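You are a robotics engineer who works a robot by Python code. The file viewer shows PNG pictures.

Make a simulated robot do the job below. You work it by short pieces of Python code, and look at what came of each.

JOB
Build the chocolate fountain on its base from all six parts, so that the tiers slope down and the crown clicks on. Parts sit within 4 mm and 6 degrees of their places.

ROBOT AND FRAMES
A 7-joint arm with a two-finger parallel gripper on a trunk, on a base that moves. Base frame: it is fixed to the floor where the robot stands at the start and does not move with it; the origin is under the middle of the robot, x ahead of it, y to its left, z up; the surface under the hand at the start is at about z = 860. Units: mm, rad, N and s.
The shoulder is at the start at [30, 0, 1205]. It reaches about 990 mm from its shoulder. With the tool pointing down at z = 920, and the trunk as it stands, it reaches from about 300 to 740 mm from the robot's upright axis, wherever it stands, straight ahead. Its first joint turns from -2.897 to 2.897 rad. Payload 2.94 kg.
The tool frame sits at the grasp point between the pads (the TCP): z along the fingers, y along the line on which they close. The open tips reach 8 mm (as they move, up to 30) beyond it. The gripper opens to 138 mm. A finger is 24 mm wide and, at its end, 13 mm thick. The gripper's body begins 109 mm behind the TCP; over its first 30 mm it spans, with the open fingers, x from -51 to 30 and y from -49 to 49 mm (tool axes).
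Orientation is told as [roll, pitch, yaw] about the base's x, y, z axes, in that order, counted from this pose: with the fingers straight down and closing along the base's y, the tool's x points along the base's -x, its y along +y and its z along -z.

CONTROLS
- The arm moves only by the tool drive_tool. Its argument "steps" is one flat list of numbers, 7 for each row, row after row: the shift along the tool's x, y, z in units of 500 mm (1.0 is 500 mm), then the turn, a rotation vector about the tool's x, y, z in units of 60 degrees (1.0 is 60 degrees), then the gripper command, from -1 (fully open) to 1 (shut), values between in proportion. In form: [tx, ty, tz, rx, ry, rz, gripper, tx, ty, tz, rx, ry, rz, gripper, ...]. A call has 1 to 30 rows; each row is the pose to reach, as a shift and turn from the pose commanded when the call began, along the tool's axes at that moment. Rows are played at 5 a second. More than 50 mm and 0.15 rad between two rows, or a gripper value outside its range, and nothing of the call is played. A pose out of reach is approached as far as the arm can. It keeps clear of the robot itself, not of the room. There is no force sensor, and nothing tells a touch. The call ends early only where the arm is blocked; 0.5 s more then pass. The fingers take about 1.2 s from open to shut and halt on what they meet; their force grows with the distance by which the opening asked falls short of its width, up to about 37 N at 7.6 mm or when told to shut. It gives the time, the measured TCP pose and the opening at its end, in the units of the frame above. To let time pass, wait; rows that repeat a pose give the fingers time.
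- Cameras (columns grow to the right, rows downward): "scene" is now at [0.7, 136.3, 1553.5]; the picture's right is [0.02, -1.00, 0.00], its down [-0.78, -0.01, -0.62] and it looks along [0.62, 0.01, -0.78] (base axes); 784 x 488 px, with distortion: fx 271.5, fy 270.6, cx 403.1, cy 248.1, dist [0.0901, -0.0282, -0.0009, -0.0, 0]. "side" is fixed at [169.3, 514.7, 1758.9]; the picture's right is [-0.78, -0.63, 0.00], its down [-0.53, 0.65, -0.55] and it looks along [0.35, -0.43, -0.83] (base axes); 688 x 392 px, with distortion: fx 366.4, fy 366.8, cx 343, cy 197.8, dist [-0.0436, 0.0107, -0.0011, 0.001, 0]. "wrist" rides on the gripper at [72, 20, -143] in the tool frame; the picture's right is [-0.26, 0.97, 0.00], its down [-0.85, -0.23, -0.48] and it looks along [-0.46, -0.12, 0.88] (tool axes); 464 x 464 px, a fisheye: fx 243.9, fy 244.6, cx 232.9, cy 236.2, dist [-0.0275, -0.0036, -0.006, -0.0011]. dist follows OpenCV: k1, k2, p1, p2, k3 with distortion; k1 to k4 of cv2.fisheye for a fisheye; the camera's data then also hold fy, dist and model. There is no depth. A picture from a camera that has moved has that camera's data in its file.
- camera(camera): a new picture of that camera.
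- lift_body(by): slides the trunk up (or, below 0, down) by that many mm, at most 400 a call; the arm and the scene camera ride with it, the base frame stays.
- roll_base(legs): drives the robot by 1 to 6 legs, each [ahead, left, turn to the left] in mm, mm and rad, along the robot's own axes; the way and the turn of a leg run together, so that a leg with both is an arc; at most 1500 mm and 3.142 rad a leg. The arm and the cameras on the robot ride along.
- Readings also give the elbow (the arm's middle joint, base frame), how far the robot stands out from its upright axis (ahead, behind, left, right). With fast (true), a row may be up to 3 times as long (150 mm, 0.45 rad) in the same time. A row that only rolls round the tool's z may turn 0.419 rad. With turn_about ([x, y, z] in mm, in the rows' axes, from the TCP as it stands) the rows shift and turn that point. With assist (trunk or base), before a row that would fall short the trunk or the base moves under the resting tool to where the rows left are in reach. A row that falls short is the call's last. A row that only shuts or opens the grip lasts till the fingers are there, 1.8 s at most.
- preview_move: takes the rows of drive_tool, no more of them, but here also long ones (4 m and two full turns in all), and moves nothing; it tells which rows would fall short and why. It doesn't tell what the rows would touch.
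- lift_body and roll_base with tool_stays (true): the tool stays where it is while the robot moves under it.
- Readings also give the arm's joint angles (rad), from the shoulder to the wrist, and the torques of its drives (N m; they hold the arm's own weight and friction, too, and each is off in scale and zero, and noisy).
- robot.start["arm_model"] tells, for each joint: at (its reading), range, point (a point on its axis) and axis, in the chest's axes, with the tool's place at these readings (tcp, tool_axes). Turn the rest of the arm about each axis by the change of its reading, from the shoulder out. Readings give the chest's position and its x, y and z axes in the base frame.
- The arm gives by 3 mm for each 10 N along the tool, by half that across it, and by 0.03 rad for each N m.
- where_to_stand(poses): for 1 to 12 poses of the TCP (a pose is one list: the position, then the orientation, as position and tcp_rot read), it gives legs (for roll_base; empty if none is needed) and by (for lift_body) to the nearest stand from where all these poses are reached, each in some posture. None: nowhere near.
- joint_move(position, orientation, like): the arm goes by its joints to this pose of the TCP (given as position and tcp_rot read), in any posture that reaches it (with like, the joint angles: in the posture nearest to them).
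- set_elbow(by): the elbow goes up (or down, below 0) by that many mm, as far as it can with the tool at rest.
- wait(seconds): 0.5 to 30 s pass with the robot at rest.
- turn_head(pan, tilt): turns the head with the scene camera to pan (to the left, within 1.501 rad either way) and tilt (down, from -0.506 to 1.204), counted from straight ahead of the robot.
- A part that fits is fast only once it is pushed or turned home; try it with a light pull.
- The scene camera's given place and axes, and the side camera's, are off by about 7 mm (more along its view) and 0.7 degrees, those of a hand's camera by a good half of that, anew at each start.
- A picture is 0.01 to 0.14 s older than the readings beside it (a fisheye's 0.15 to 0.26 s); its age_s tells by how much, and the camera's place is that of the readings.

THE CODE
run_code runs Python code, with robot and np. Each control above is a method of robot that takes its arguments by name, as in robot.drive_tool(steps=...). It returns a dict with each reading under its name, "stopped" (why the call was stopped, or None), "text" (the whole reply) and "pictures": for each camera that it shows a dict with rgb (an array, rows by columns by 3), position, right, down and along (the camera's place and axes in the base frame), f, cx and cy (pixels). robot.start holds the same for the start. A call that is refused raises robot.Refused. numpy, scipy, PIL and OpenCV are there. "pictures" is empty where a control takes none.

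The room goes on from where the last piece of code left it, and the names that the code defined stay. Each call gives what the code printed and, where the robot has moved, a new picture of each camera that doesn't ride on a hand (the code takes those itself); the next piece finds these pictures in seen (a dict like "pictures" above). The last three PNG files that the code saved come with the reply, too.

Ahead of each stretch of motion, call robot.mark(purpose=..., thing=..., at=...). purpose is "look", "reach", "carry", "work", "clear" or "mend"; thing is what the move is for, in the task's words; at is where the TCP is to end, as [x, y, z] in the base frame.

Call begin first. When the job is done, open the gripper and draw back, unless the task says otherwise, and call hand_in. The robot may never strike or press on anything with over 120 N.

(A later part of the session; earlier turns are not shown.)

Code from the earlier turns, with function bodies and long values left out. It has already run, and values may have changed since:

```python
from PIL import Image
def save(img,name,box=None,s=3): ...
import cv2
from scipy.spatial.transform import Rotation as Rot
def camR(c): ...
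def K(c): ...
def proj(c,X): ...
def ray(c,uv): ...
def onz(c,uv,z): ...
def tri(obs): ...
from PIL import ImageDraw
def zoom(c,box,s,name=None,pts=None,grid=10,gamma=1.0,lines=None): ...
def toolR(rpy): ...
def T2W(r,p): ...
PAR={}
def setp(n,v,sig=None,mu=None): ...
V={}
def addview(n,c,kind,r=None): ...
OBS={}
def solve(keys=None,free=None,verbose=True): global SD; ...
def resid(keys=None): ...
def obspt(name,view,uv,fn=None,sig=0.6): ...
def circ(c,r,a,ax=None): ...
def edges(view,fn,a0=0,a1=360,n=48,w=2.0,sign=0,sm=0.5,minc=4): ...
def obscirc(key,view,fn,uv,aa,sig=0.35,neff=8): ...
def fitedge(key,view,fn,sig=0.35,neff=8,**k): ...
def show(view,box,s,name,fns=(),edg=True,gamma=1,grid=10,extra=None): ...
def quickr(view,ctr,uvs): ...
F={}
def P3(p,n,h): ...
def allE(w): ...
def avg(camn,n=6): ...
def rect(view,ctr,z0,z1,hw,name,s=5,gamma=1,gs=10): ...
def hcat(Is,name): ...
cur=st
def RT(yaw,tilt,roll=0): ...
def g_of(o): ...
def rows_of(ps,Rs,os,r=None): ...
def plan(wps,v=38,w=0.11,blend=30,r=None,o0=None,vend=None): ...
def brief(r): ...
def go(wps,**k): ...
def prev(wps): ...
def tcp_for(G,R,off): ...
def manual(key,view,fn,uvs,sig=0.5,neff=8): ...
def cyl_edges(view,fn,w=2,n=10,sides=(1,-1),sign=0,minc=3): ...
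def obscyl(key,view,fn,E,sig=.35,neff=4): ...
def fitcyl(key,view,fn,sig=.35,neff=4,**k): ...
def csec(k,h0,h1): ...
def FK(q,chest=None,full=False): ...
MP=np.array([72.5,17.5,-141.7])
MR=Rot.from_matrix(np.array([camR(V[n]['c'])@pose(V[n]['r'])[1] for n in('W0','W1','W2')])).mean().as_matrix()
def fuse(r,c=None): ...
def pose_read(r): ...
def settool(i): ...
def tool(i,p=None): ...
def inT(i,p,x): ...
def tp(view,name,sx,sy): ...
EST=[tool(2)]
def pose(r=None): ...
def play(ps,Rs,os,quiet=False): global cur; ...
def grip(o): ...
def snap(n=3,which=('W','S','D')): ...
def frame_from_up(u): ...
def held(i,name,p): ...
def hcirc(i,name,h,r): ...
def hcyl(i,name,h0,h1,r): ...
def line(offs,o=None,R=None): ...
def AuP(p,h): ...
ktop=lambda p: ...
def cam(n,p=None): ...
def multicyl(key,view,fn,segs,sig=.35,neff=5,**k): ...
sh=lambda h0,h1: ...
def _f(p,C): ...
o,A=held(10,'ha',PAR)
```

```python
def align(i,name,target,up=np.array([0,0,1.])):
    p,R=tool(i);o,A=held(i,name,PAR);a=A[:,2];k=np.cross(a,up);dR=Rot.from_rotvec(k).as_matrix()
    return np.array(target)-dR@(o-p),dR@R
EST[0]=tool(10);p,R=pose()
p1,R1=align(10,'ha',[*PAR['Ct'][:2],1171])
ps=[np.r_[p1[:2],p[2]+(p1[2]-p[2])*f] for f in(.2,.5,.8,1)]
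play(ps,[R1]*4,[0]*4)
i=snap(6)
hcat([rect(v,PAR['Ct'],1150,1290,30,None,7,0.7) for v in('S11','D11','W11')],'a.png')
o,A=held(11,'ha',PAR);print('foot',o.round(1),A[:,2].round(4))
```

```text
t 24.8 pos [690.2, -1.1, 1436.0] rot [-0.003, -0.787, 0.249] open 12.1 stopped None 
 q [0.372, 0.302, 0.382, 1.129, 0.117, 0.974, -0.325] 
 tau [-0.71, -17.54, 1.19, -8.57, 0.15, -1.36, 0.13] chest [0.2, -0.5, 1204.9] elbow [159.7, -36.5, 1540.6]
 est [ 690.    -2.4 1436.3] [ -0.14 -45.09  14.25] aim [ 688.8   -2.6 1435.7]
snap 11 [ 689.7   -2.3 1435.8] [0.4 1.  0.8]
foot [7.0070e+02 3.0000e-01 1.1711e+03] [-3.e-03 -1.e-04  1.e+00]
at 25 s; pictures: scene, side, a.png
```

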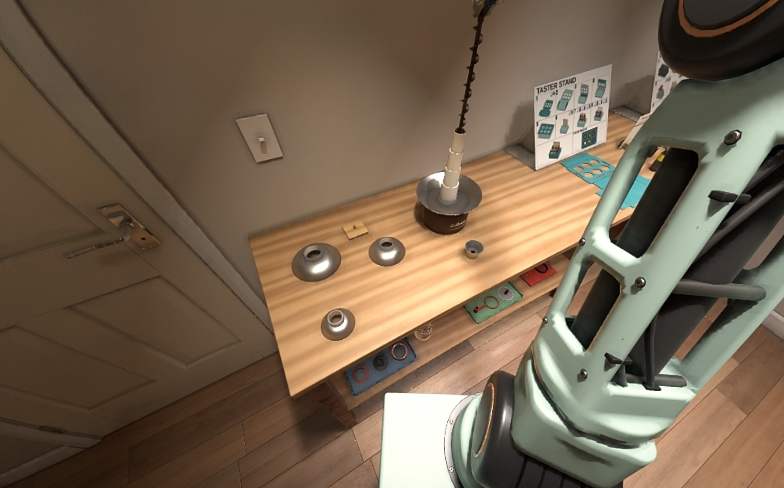

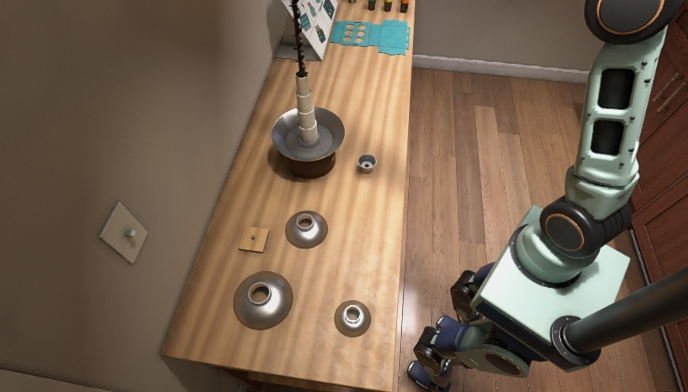

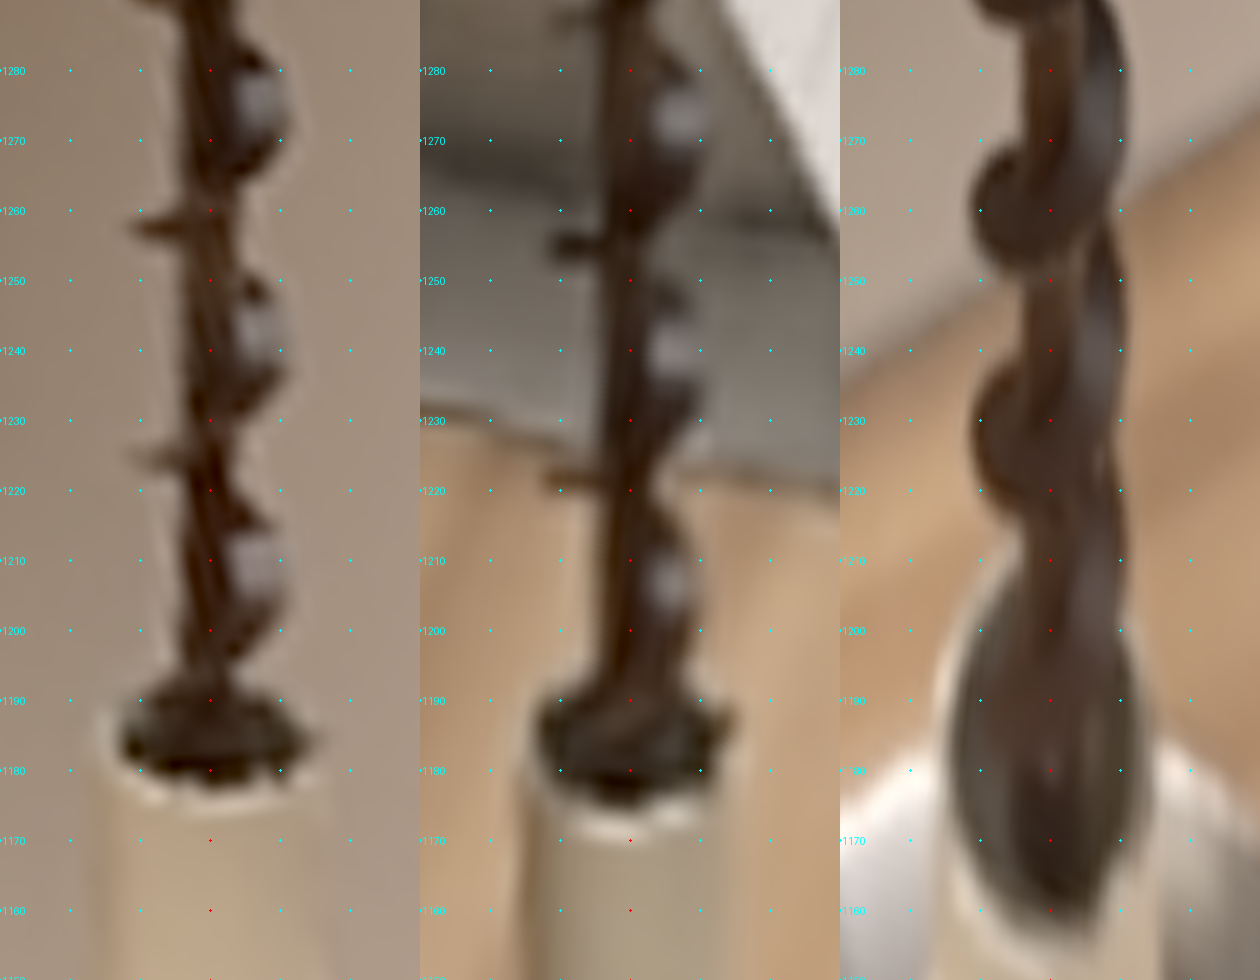

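```python
def fitauger(i,views,zmin):
    sh=lambda h0,h1:hcyl(i,'ha',h0,h1,lambda p:p['shaft'][0])
    z0=held(i,'ha',PAR)[0][2]
    for v,zs,zs2 in(('S',[1238,1270,1303,1337,1370,1403],[1254,1288,1321,1355,1388,1421]),('D',[1235,1267,1299,1332,1366,1399],[1250,1283,1316,1350,1383]),('W',[1270,1303,1337,1370,1403],[])):
        if v not in views: continue
        zmax={'S':1420,'D':1350,'W':1500}[v]
        segs=sorted([(z-3-1198.5,z+3-1198.5,(1,)) for z in zs]+[(z-1-1198.5,z+2-1198.5,(-1,)) for z in zs2])
        segs=[s for s in segs if zmin<z0+s[0]<zmax]
        if len(segs)>1: multicyl('ashaft',v+str(i),sh,segs,w=1.5,sign=1,neff=6)
for it in range(2):
    fitauger(11,'SD',1200)
    fitedge('Cti','W11',F['Cti'],a0=80,a1=300,n=24,w=1.5,sign=1,neff=5)
    solve(verbose=False,free=['t11','ha','Ct','t10','t9'])
resid([k for k in OBS if k.endswith('11')])
o,A=held(11,'ha',PAR);print('foot',o.round(1),A[:,2].round(4),'Ct',PAR['Ct'].round(1),PAR['t11'].round(3))
```

```text
ashaft@S11 ('rms', 0.16, 36)
ashaft@D11 ('rms', 0.27, 27)
Cti@W11 ('rms', 0.61, 21)
foot [ 7.0060e+02 -5.0000e-01  1.1712e+03] [-4.2e-03  5.0e-04  1.0e+00] Ct [6.9880e+02 2.0000e-01 1.1841e+03] [-0.001 -0.    -0.    -0.021 -0.597  0.066]
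at 25 s; pictures: none, as the robot has not moved
```

```python
EST[0]=tool(11);p,R=pose()
p1,R1=align(11,'ha',[PAR['Ct'][0]+.1,PAR['Ct'][1],1171.2])
print((p1-p).round(1))
dz=[2,6,12,19,27,36,45,52]
play([p1-[0,0,z] for z in dz],[R1]*8,[0]*8)
i=snap(4)
hcat([rect(v,PAR['Ct'],1150,1290,30,None,7,0.7) for v in('S12','D12','W12')],'a.png')
o,A=held(12,'ha',PAR);print('foot',o.round(1),A[:,2].round(4))
zoom(cam('W12'),(150,30,320,290),4,'b.png',gamma=.7)
```

```text
[-0.6  0.5  0. ]
t 26.7 pos [690.1, -1.9, 1382.9] rot [-0.001, -0.78, 0.249] open 12.1 stopped None 
 q [0.396, 0.278, 0.387, 1.309, 0.154, 0.833, -0.37] 
 tau [-1.1, -16.72, 1.03, -9.34, 0.11, -1.21, 0.17] chest [0.3, -0.5, 1204.9] elbow [153.7, -39.8, 1540.7]
 est [ 689.5   -2.4 1383.4] [ 4.000e-02 -4.459e+01  1.419e+01] aim [ 689.1   -2.4 1383.8]
snap 12 [ 689.2   -2.1 1383.3] [0.6 0.6 0.4]
foot [6.9780e+02 5.0000e-01 1.1186e+03] [ 4.7e-03 -1.0e-04  1.0e+00]
at 27 s; pictures: scene, side, a.png, b.png
```

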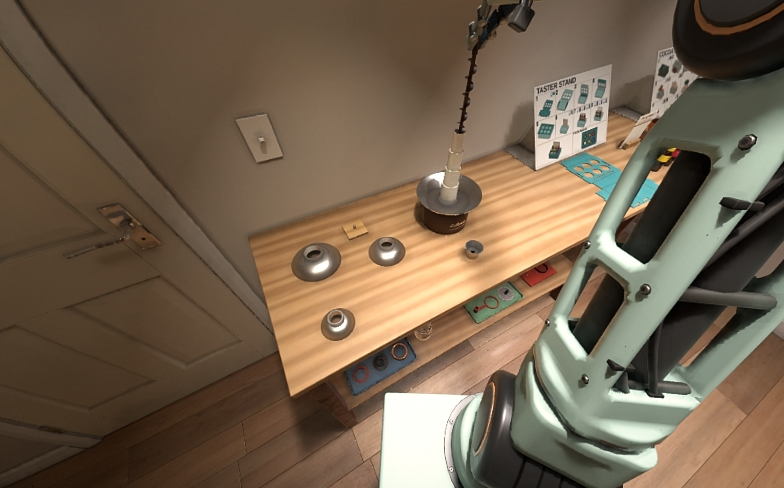

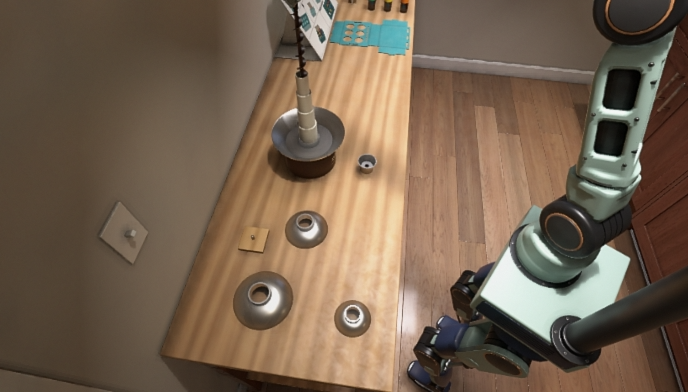

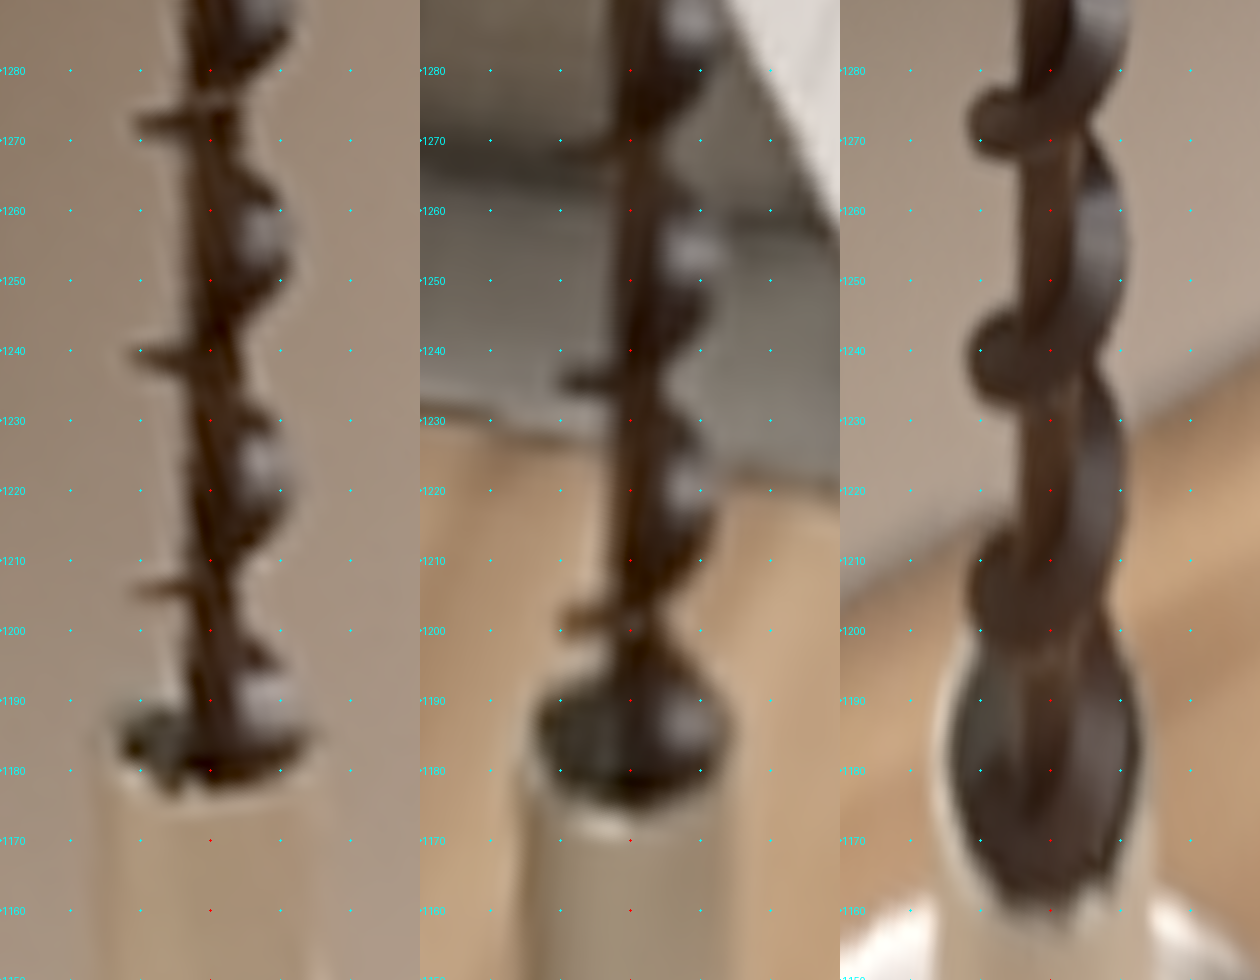

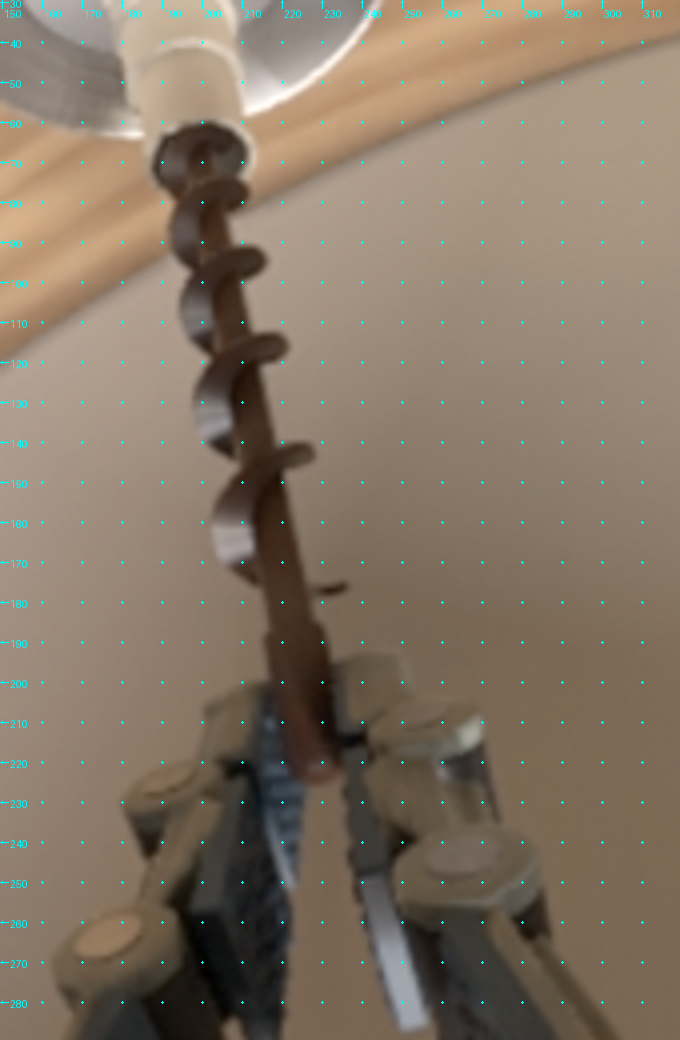

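```python
for it in range(2):
    fitauger(12,'SD',1200)
    fitedge('Cti','W12',F['Cti'],a0=80,a1=300,n=24,w=1.5,sign=1,neff=5)
    solve(verbose=False,free=['t12'])
o,A=held(12,'ha',PAR);print('foot',o.round(1),A[:,2].round(4),'Ct',PAR['Ct'].round(1),PAR['t12'].round(3))
EST[0]=tool(12);p,R=pose()
p1,R1=align(12,'ha',[698.6,0.15,o[2]])
print((p1-p).round(1))
T=o[2]-975
dz=np.cumsum([.4,.8,1,1,1,1,1,1,1,.8,.4]);dz=dz/dz[-1]*T
play([p1-[0,0,z] for z in dz],[R1]*len(dz),[0]*len(dz))
i=snap(4)
hcat([rect(v,PAR['Ct'],1150,1260,30,None,7,0.7) for v in('S13','D13','W13')],'a.png')
o,A=held(13,'ha',PAR);print('foot',o.round(1),A[:,2].round(4))
zoom(cam('W13'),(150,30,320,290),4,'b.png',gamma=.7)
```

```text
foot [ 6.9800e+02 -5.0000e-01  1.1196e+03] [ 3.7e-03 -1.0e-04  1.0e+00] Ct [6.9880e+02 2.0000e-01 1.1841e+03] [-0.    -0.001 -0.    -0.061 -0.947  0.969]
[-0.4  0.6 -0. ]
t 29.2 pos [689.4, -3.1, 1240.0] rot [-0.001, -0.781, 0.248] open 12.1 stopped None 
 q [0.445, 0.326, 0.424, 1.669, 0.246, 0.442, -0.522] 
 tau [-0.94, -17.8, 1.23, -8.55, 0.06, -1.07, 0.18] chest [0.3, -0.5, 1204.9] elbow [168.1, -51.3, 1537.2]
 est [ 688.9   -3.2 1239.8] [-1.000e-02 -4.467e+01  1.417e+01] aim [ 688.8   -2.4 1239.6]
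snap 13 [ 688.4   -2.9 1239.4] [0.9 0.6 0.6]
foot [ 6.973e+02 -4.000e-01  9.747e+02] [3.4e-03 4.0e-04 1.0e+00]
at 29 s; pictures: scene, side, a.png, b.png
```

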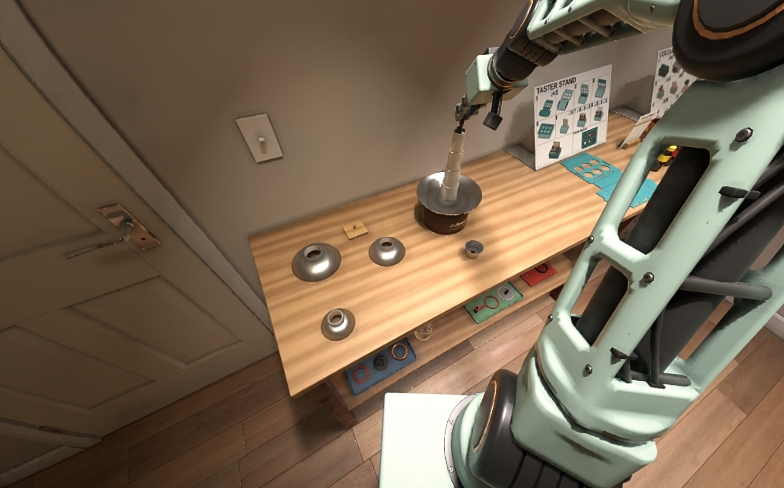

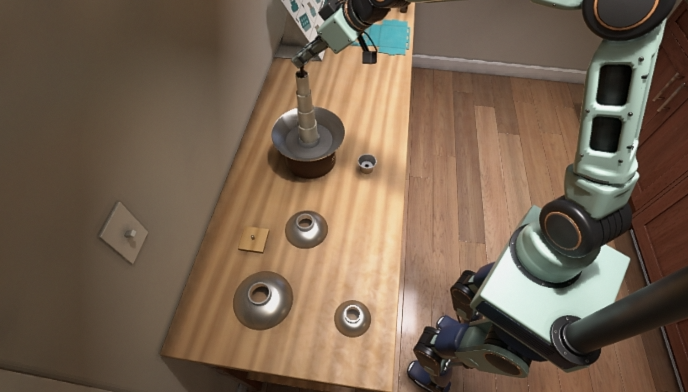

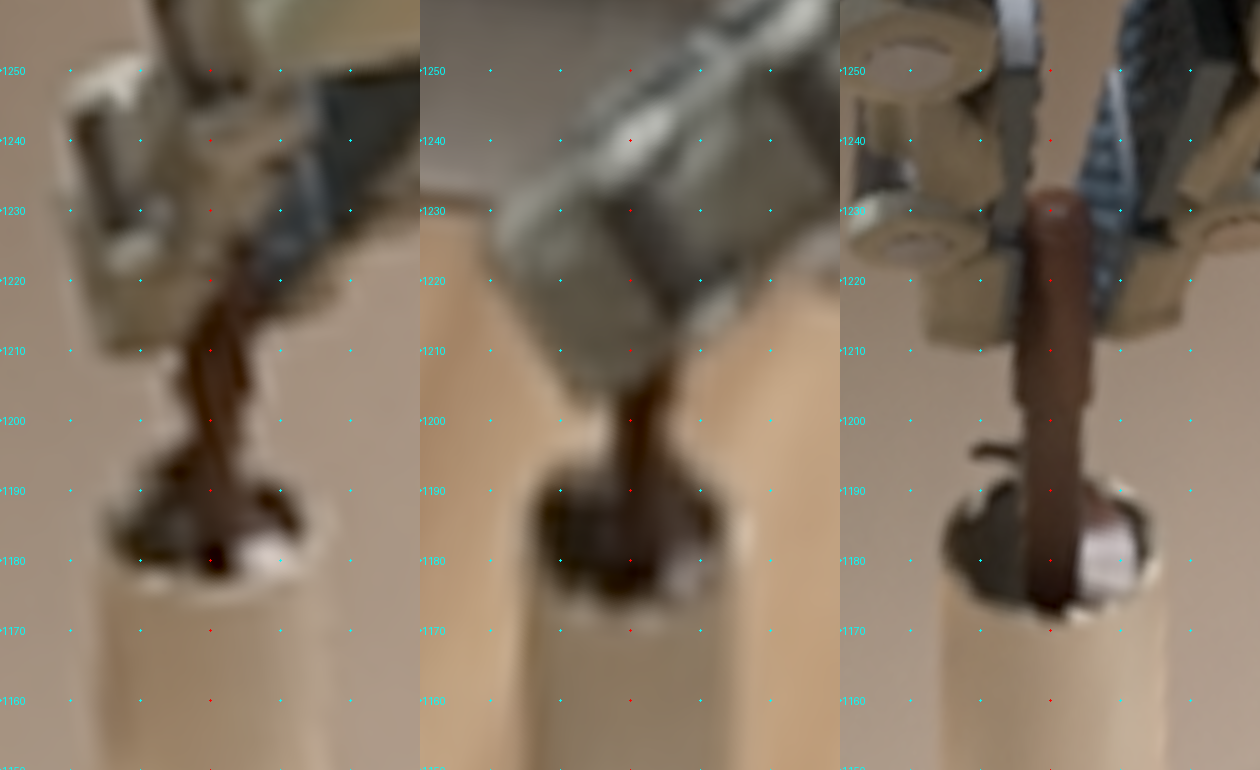

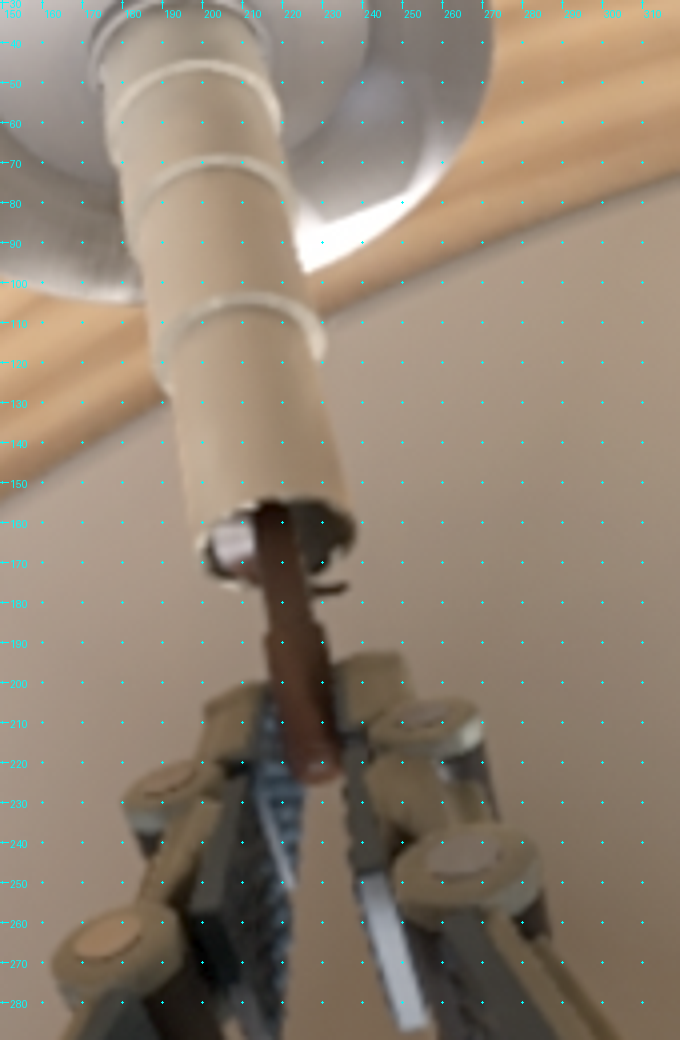

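```python
p,R=pose()
dR=Rot.from_rotvec(np.cross(A[:,2],[0,0,1])*.7).as_matrix();R1=dR@R
d=np.array([1.2,0.8,0])
play([p+d+[0,0,-z] for z in(2,5,8,11,14)],[R1]*5,[0]*5)
i=snap(4)
o,A=held(14,'ha',PAR);print('foot',o.round(1),A[:,2].round(4))
hcat([rect(v,PAR['Ct'],1150,1260,30,None,7,0.7) for v in('S14','D14','W14')],'a.png')
zoom(cam('W14'),(150,30,320,290),4,'b.png',gamma=.7)
```

```text
t 30.4 pos [689.8, -2.1, 1231.3] rot [-0.004, -0.794, 0.249] open 12.1 stopped None 
 q [0.456, 0.335, 0.438, 1.691, 0.26, 0.398, -0.545] 
 tau [-0.47, -11.33, 0.74, -3.72, -0.17, 0.38, 0.07] chest [-1.1, -0.6, 1205.5] elbow [170.1, -52.9, 1533.9]
 est [ 690.3   -2.6 1231.7] [ -0.26 -45.5   14.32] aim [ 689.6   -2.1 1225.4]
snap 14 [ 689.5   -1.9 1231.4] [1.1 1.  0.6]
foot [7.024e+02 9.000e-01 9.669e+02] [-1.140e-02 -9.000e-04  9.999e-01]
at 30 s; pictures: scene, side, a.png, b.png
```

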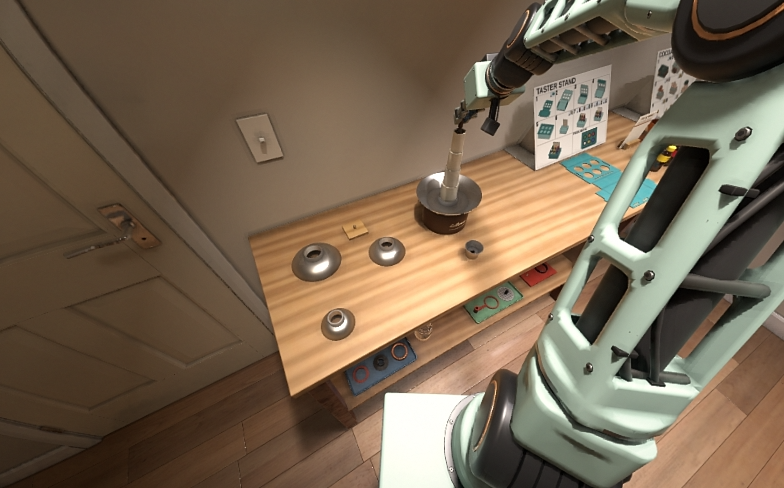

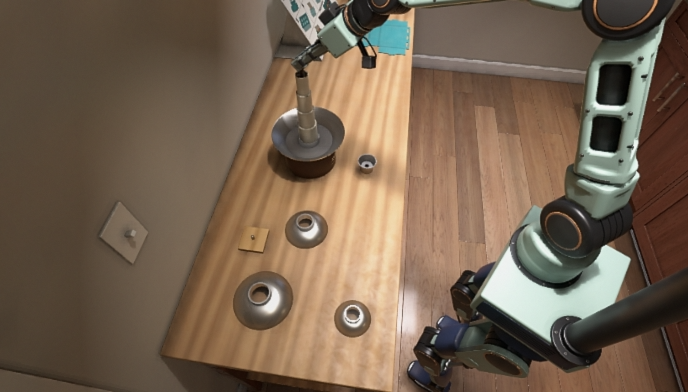

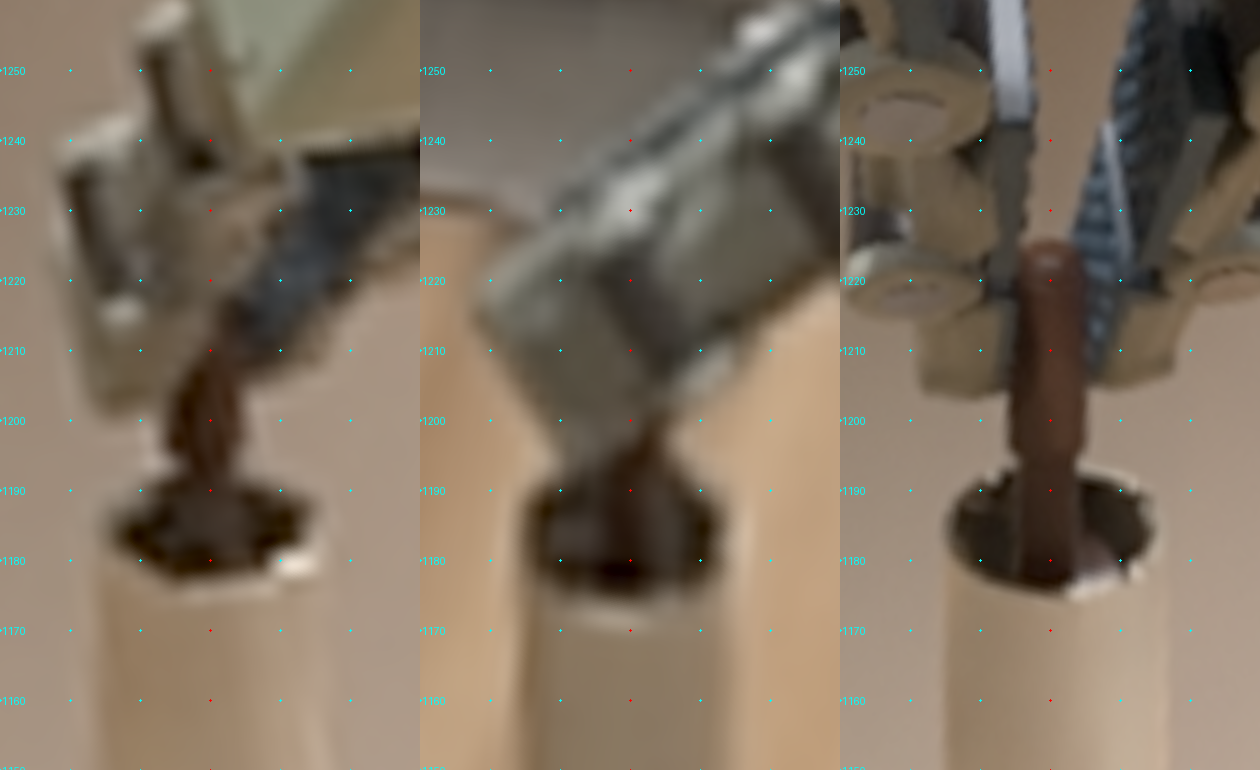

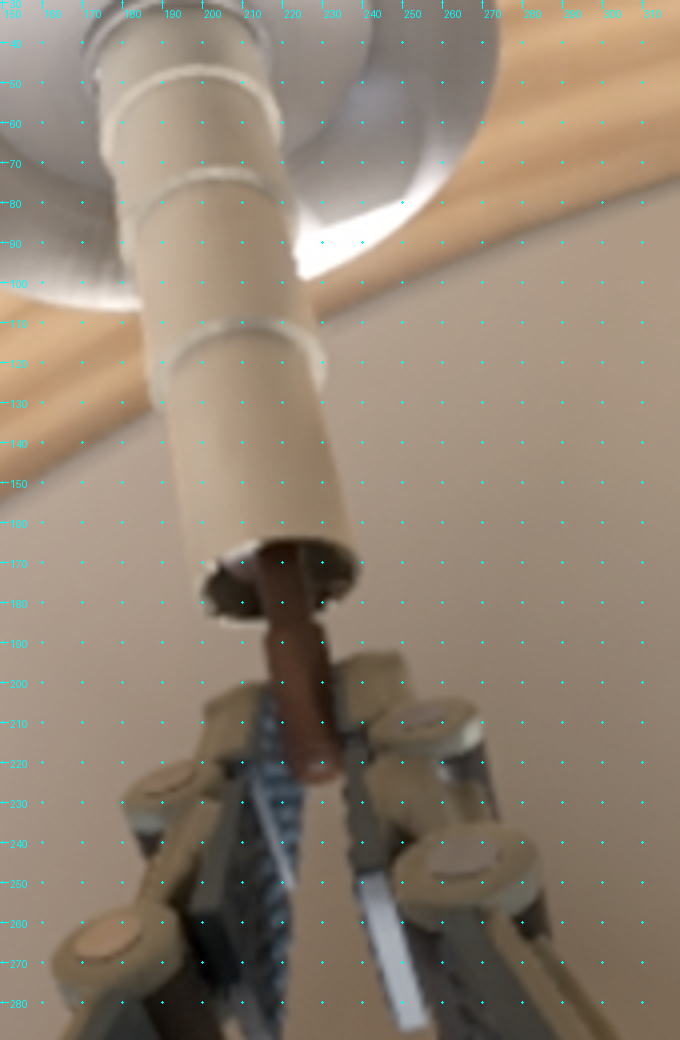

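```python
def topv(view,ctr,z,hw,s=8,gamma=1,gs=5):
    c=cam(view);u=np.arange(-hw,hw,1/s);U,Vv=np.meshgrid(u,u)
    X=np.c_[ctr[0]-Vv.ravel(),ctr[1]-U.ravel(),np.full(U.size,z)];q=proj(c,X).astype(np.float32)
    im=cv2.remap(np.asarray(c['rgb']).astype(np.float32),q[:,0].reshape(U.shape),q[:,1].reshape(U.shape),cv2.INTER_CUBIC)
    I=Image.fromarray((255*(np.clip(im,0,255)/255)**gamma).astype(np.uint8));D=ImageDraw.Draw(I)
    for a in range(-int(hw//gs)*gs,int(hw),gs):
        for b in range(-int(hw//gs)*gs,int(hw),gs):
            x,y=(a+hw)*s,(b+hw)*s;D.ellipse([x-1,y-1,x+1,y+1],fill=(0,255,255) if (a or b) else (255,0,0))
    return I
c=cam('W1');im=np.asarray(c['rgb'])[42:72,101:131].astype(np.float32);im=cv2.resize(im,None,fx=25,fy=25,interpolation=cv2.INTER_LANCZOS4)
im=np.clip((im-40)/(150-40),0,1);Image.fromarray((im*255).astype(np.uint8)).save('a.png')
hcat([rect('W1',PAR['B'],930,990,15,None,12,gs=5),rect('S14',PAR['Au'],855,915,15,None,12,gs=5),rect('D14',PAR['Au'],855,915,15,None,12,gs=5),rect('S10',PAR['Ct'],1175,1235,15,None,12,.6,gs=5)],'b.png')
print(PAR['zt'],PAR['hpin'],PAR['sock'],PAR['hh'])
for n in ('W13','W14'): print(proj(cam(n),[*PAR['Au'],880]))
zoom(cam('W14'),(0,0,464,464),2,'c.png',grid=0)
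```

```text
[859.92274327] [104.58756141] [ 31.6865179   27.46455195 107.29930649  89.51713186] [12.29648301]
[[360.90078396  18.2308536 ]]
[[363.54413899  17.56028285]]
at 30 s; pictures: a.png, b.png, c.png
```

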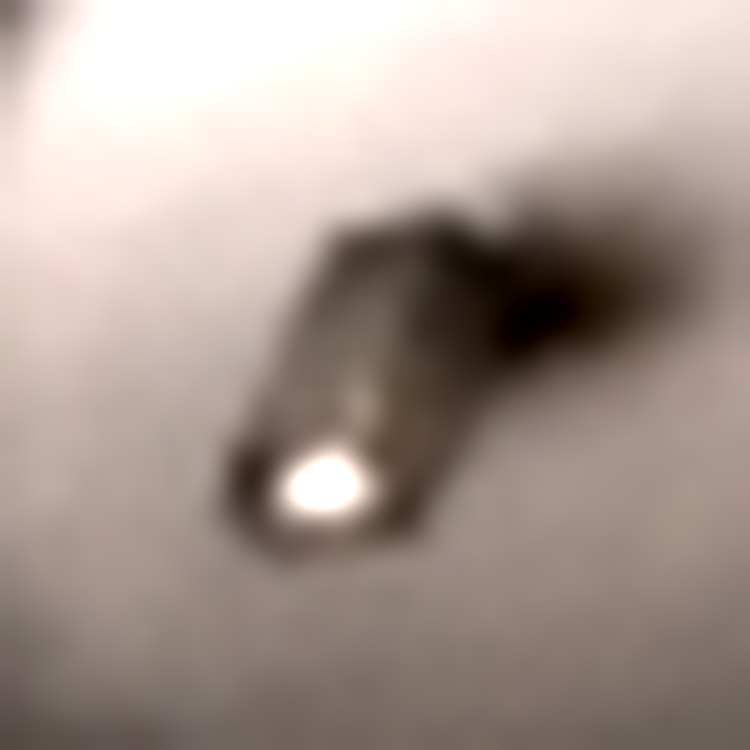

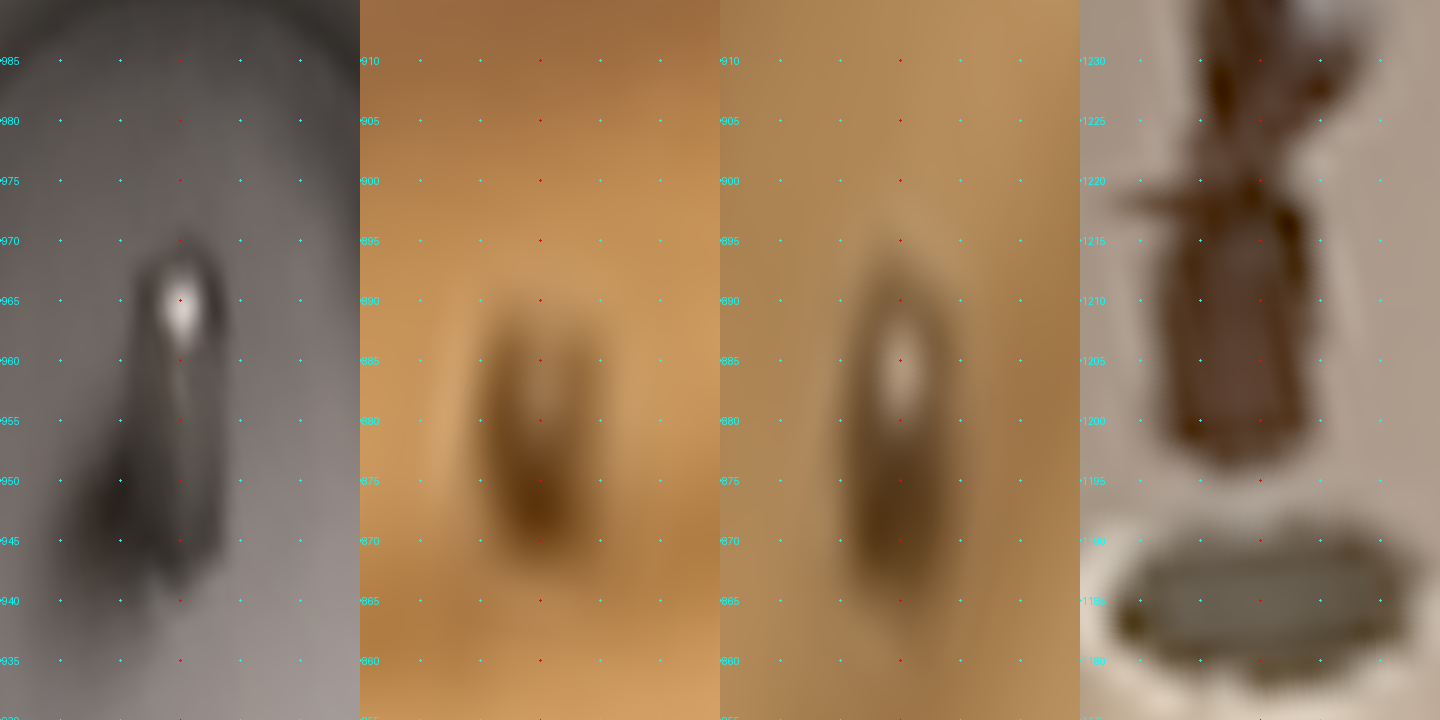

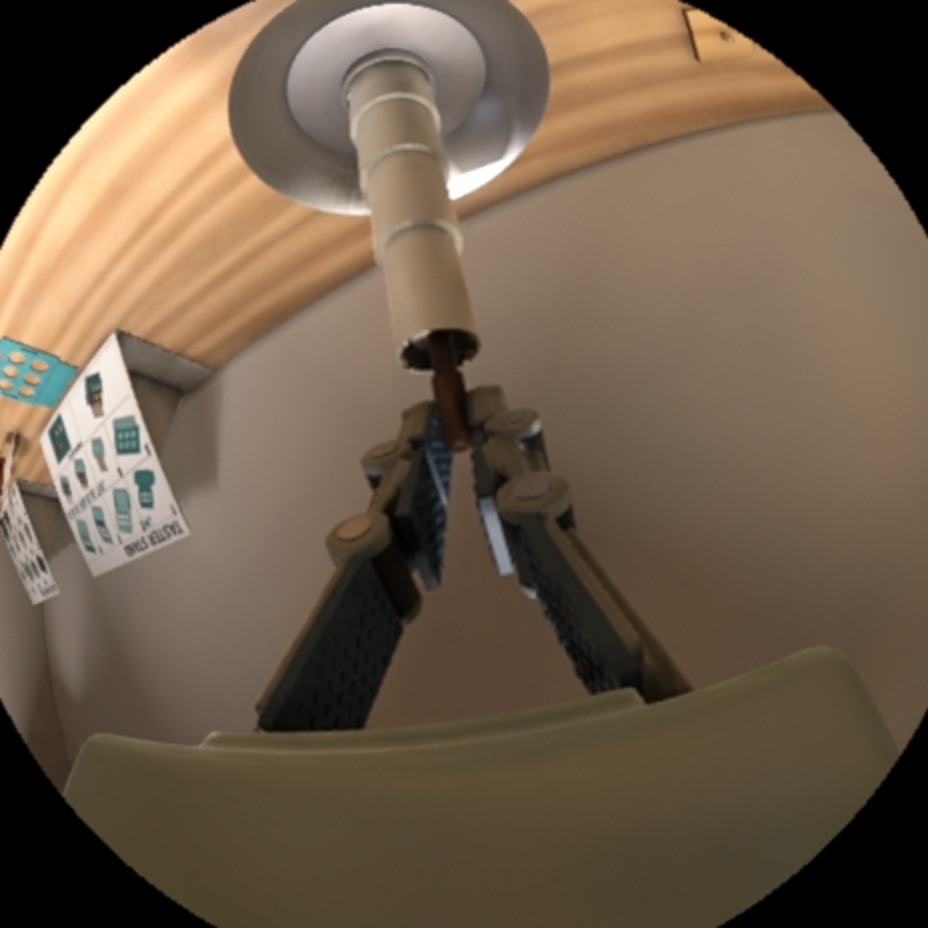

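```python
def topv2(view,ctr,z,hw,s=25,lo=40,hi=150,gs=2):
    c=cam(view);u=np.arange(-hw,hw,1/s);U,Vv=np.meshgrid(u,u)
    X=np.c_[ctr[0]-Vv.ravel(),ctr[1]-U.ravel(),np.full(U.size,z)];q=proj(c,X).astype(np.float32)
    im=cv2.remap(np.asarray(c['rgb']).astype(np.float32),q[:,0].reshape(U.shape),q[:,1].reshape(U.shape),cv2.INTER_LANCZOS4)
    I=Image.fromarray((255*np.clip((im-lo)/(hi-lo),0,1)).astype(np.uint8));D=ImageDraw.Draw(I)
    for a in range(-int(hw//gs)*gs,int(hw),gs):
        for b in range(-int(hw//gs)*gs,int(hw),gs):
            x,y=(a+hw)*s,(b+hw)*s;D.ellipse([x-1,y-1,x+1,y+1],fill=(0,255,255) if (a or b) else (255,0,0))
    return I
hcat([topv2('W1',PAR['B'],949.5,12,28),topv2('W1',PAR['B'],963,12,28,70,170)],'a.png')
hcat([topv2('W14',PAR['Au'],884,12,20,90,230),topv2('W13',PAR['Au'],884,12,20,90,230),topv2('D14',PAR['Au'],884,12,20,60,200)],'b.png')
print(PAR['h1'],PAR['h2'],PAR['h3'],np.degrees(np.arctan2(*(PAR['h3']-PAR['h1'])[::-1])),np.degrees(np.arctan2(*(PAR['h2']-PAR['h1'])[::-1])))
hcat([topv2('W0',PAR['B'],963,12,20,50,150),topv2('D0',PAR['B'],963,12,20,50,150),topv2('W4',PAR['Au'],884,12,20,50,200)],'c.png')
```

```text
[586.04079641 322.33233302] [620.43624417 263.28885883] [644.07467341 356.1541013 ] 30.233355768809254 -59.77729885110053
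at 30 s; pictures: a.png, b.png, c.png
```

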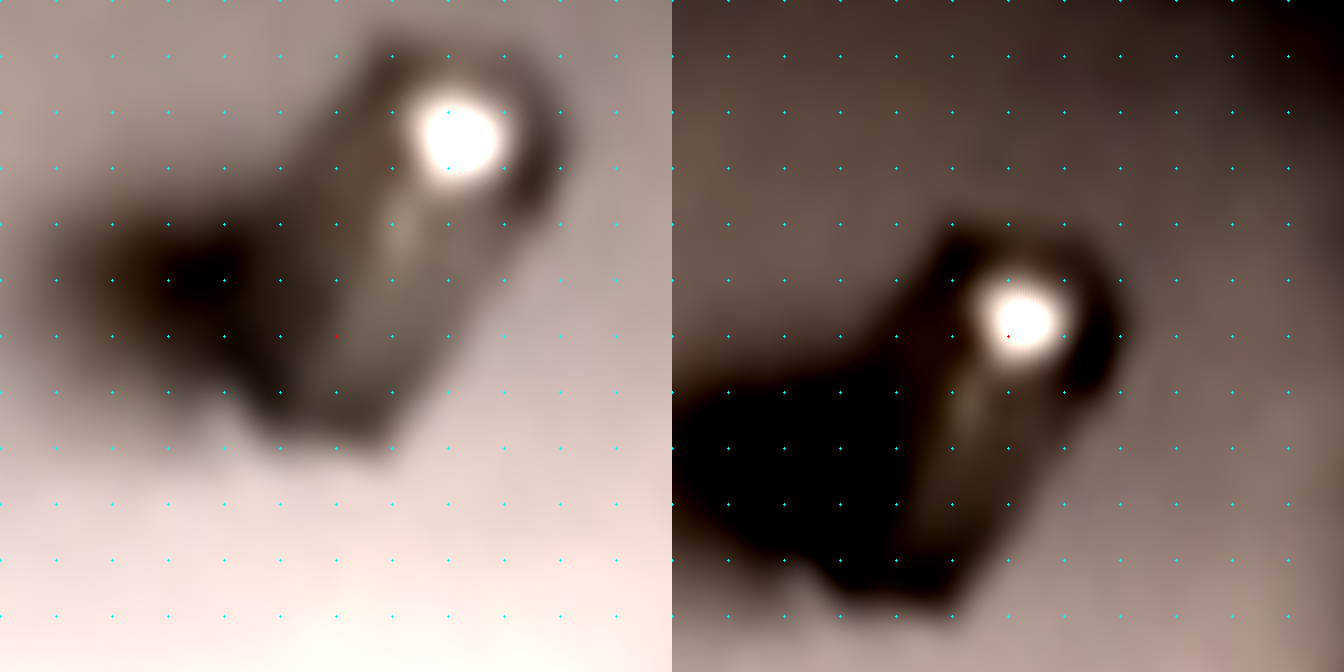

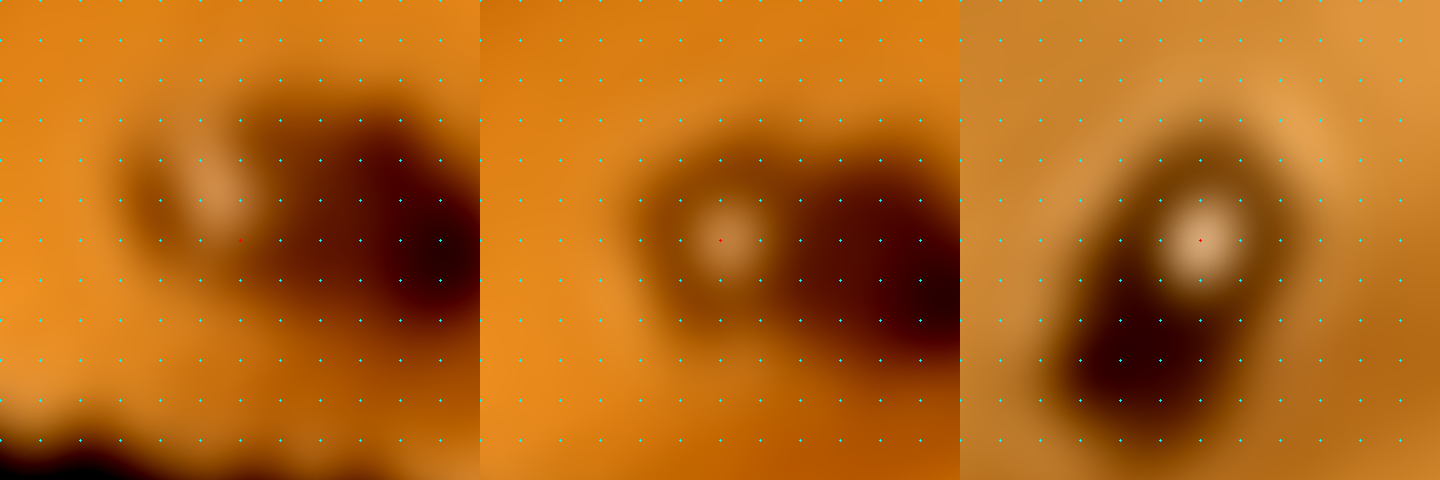

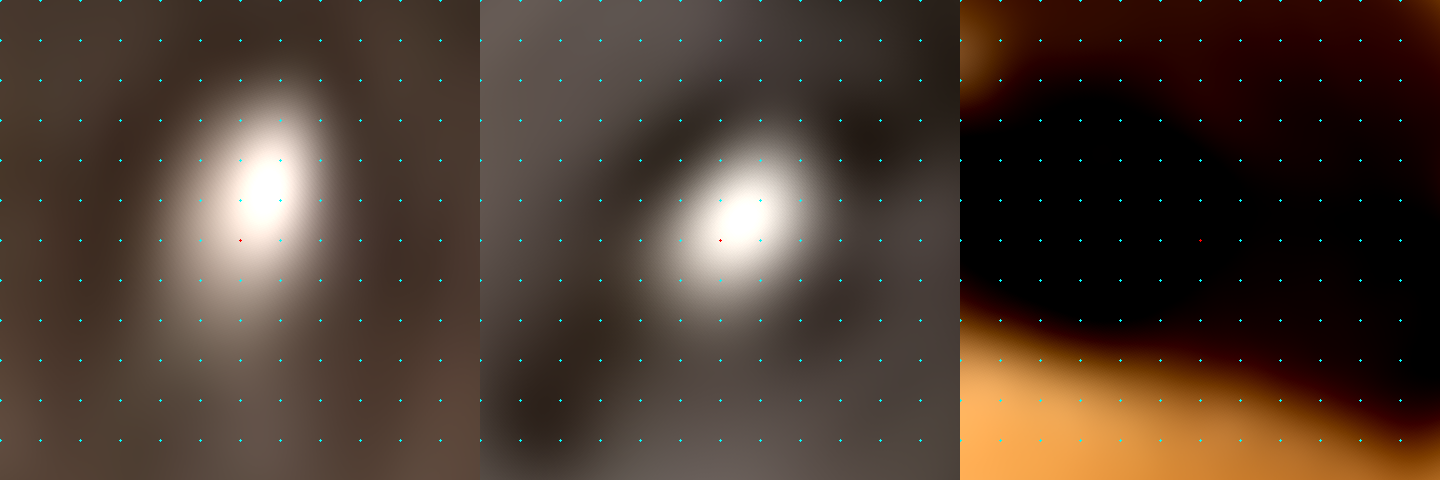

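```python
for i in(13,14):
    v='W%d'%i
    for it in range(2):
        fitedge('bowl',v,F['bowl'],a0=40,a1=130,n=20,w=2,neff=4);fitedge('bowlb',v,F['bowl'],a0=255,a1=350,n=20,w=2,neff=4)
        fitedge('floor',v,F['floor'],a0=70,a1=310,w=2,sig=.5)
        fitedge('so',v,F['so'],a0=150,a1=240,n=16,neff=4,w=1.5,sign=-1)
        fitcyl('Cc',v,lambda p:(p['Ct']-[0,0,48],p['Ct']-[0,0,5],p['cr'][3]),w=2,neff=4,sig=.5)
        solve(verbose=False,free=['t%d'%i])
solve(verbose=False)
for k in('cW','t13','t14','B','Ct','ha','zt','hpin','hh','sock'):print(k,PAR[k].round(3),SD[k].round(3))
resid([k for k in OBS if k[-2:] in('13','14')])
for i in (13,14):
    o,A=held(i,'ha',PAR);print(i,'foot',o.round(1),A[:,2].round(4),'top',(o+A[:,2]*258).round(1))
print(proj(cam('W14'),held(14,'ha',PAR)[0]),proj(cam('W14'),[*PAR['B'],966]))
show('W13',(105,0,285,190),6,'a.png',[F['bowl'],F['floor'],F['so'],F['Ct']],gamma=.8)
show('W14',(105,0,285,190),6,'b.png',[F['bowl'],F['floor'],F['so'],F['Ct']],gamma=.8)
```

```text
cW [-5.000e-03 -2.000e-03 -4.000e-03  4.518e+00  3.203e+00  5.159e+00] [0.001 0.001 0.001 0.287 0.514 0.819]
t13 [ 0.    -0.     0.     0.123  0.356  1.021] [0.001 0.001 0.001 0.421 0.317 0.44 ]
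t14 [-0.     0.002  0.    -0.903  0.578 -0.135] [0.001 0.001 0.001 0.417 0.31  0.431]
B [6.98216e+02 1.98000e-01] [0.916 0.333]
Ct [ 6.987980e+02 -1.000000e-02  1.183908e+03] [0.916 0.298 0.837]
ha [ 1.79403e+02  5.00000e-02  1.94615e+02 -9.00000e-03 -2.00000e-03] [0.863 0.393 1.288 0.003 0.002]
zt [860.212] [1.038]
hpin [104.446] [1.206]
hh [12.095] [1.233]
sock [ 31.656  27.384 107.13   89.449] [0.224 0.425 0.912 0.71 ]
bowl@W13 ('rms', 0.5, 20)
bowlb@W13 ('rms', 0.68, 20)
floor@W13 ('rms', 0.1, 47)
so@W13 ('rms', 0.16, 16)
Cc@W13 ('rms', 0.35, 18)
bowl@W14 ('rms', 0.48, 20)
bowlb@W14 ('rms', 0.66, 20)
floor@W14 ('rms', 0.08, 48)
so@W14 ('rms', 0.17, 16)
Cc@W14 ('rms', 0.21, 18)
13 foot [ 6.974e+02 -3.000e-01  9.759e+02] [-3.e-04  5.e-04  1.e+00] top [ 6.9730e+02 -1.0000e-01  1.2339e+03]
14 foot [700.9   1.2 966.9] [-1.300e-02 -6.000e-04  9.999e-01] top [6.9750e+02 1.1000e+00 1.2248e+03]
[[194.72873264  47.40228223]] [[193.82785571  45.70015508]]
at 30 s; pictures: a.png, b.png
```

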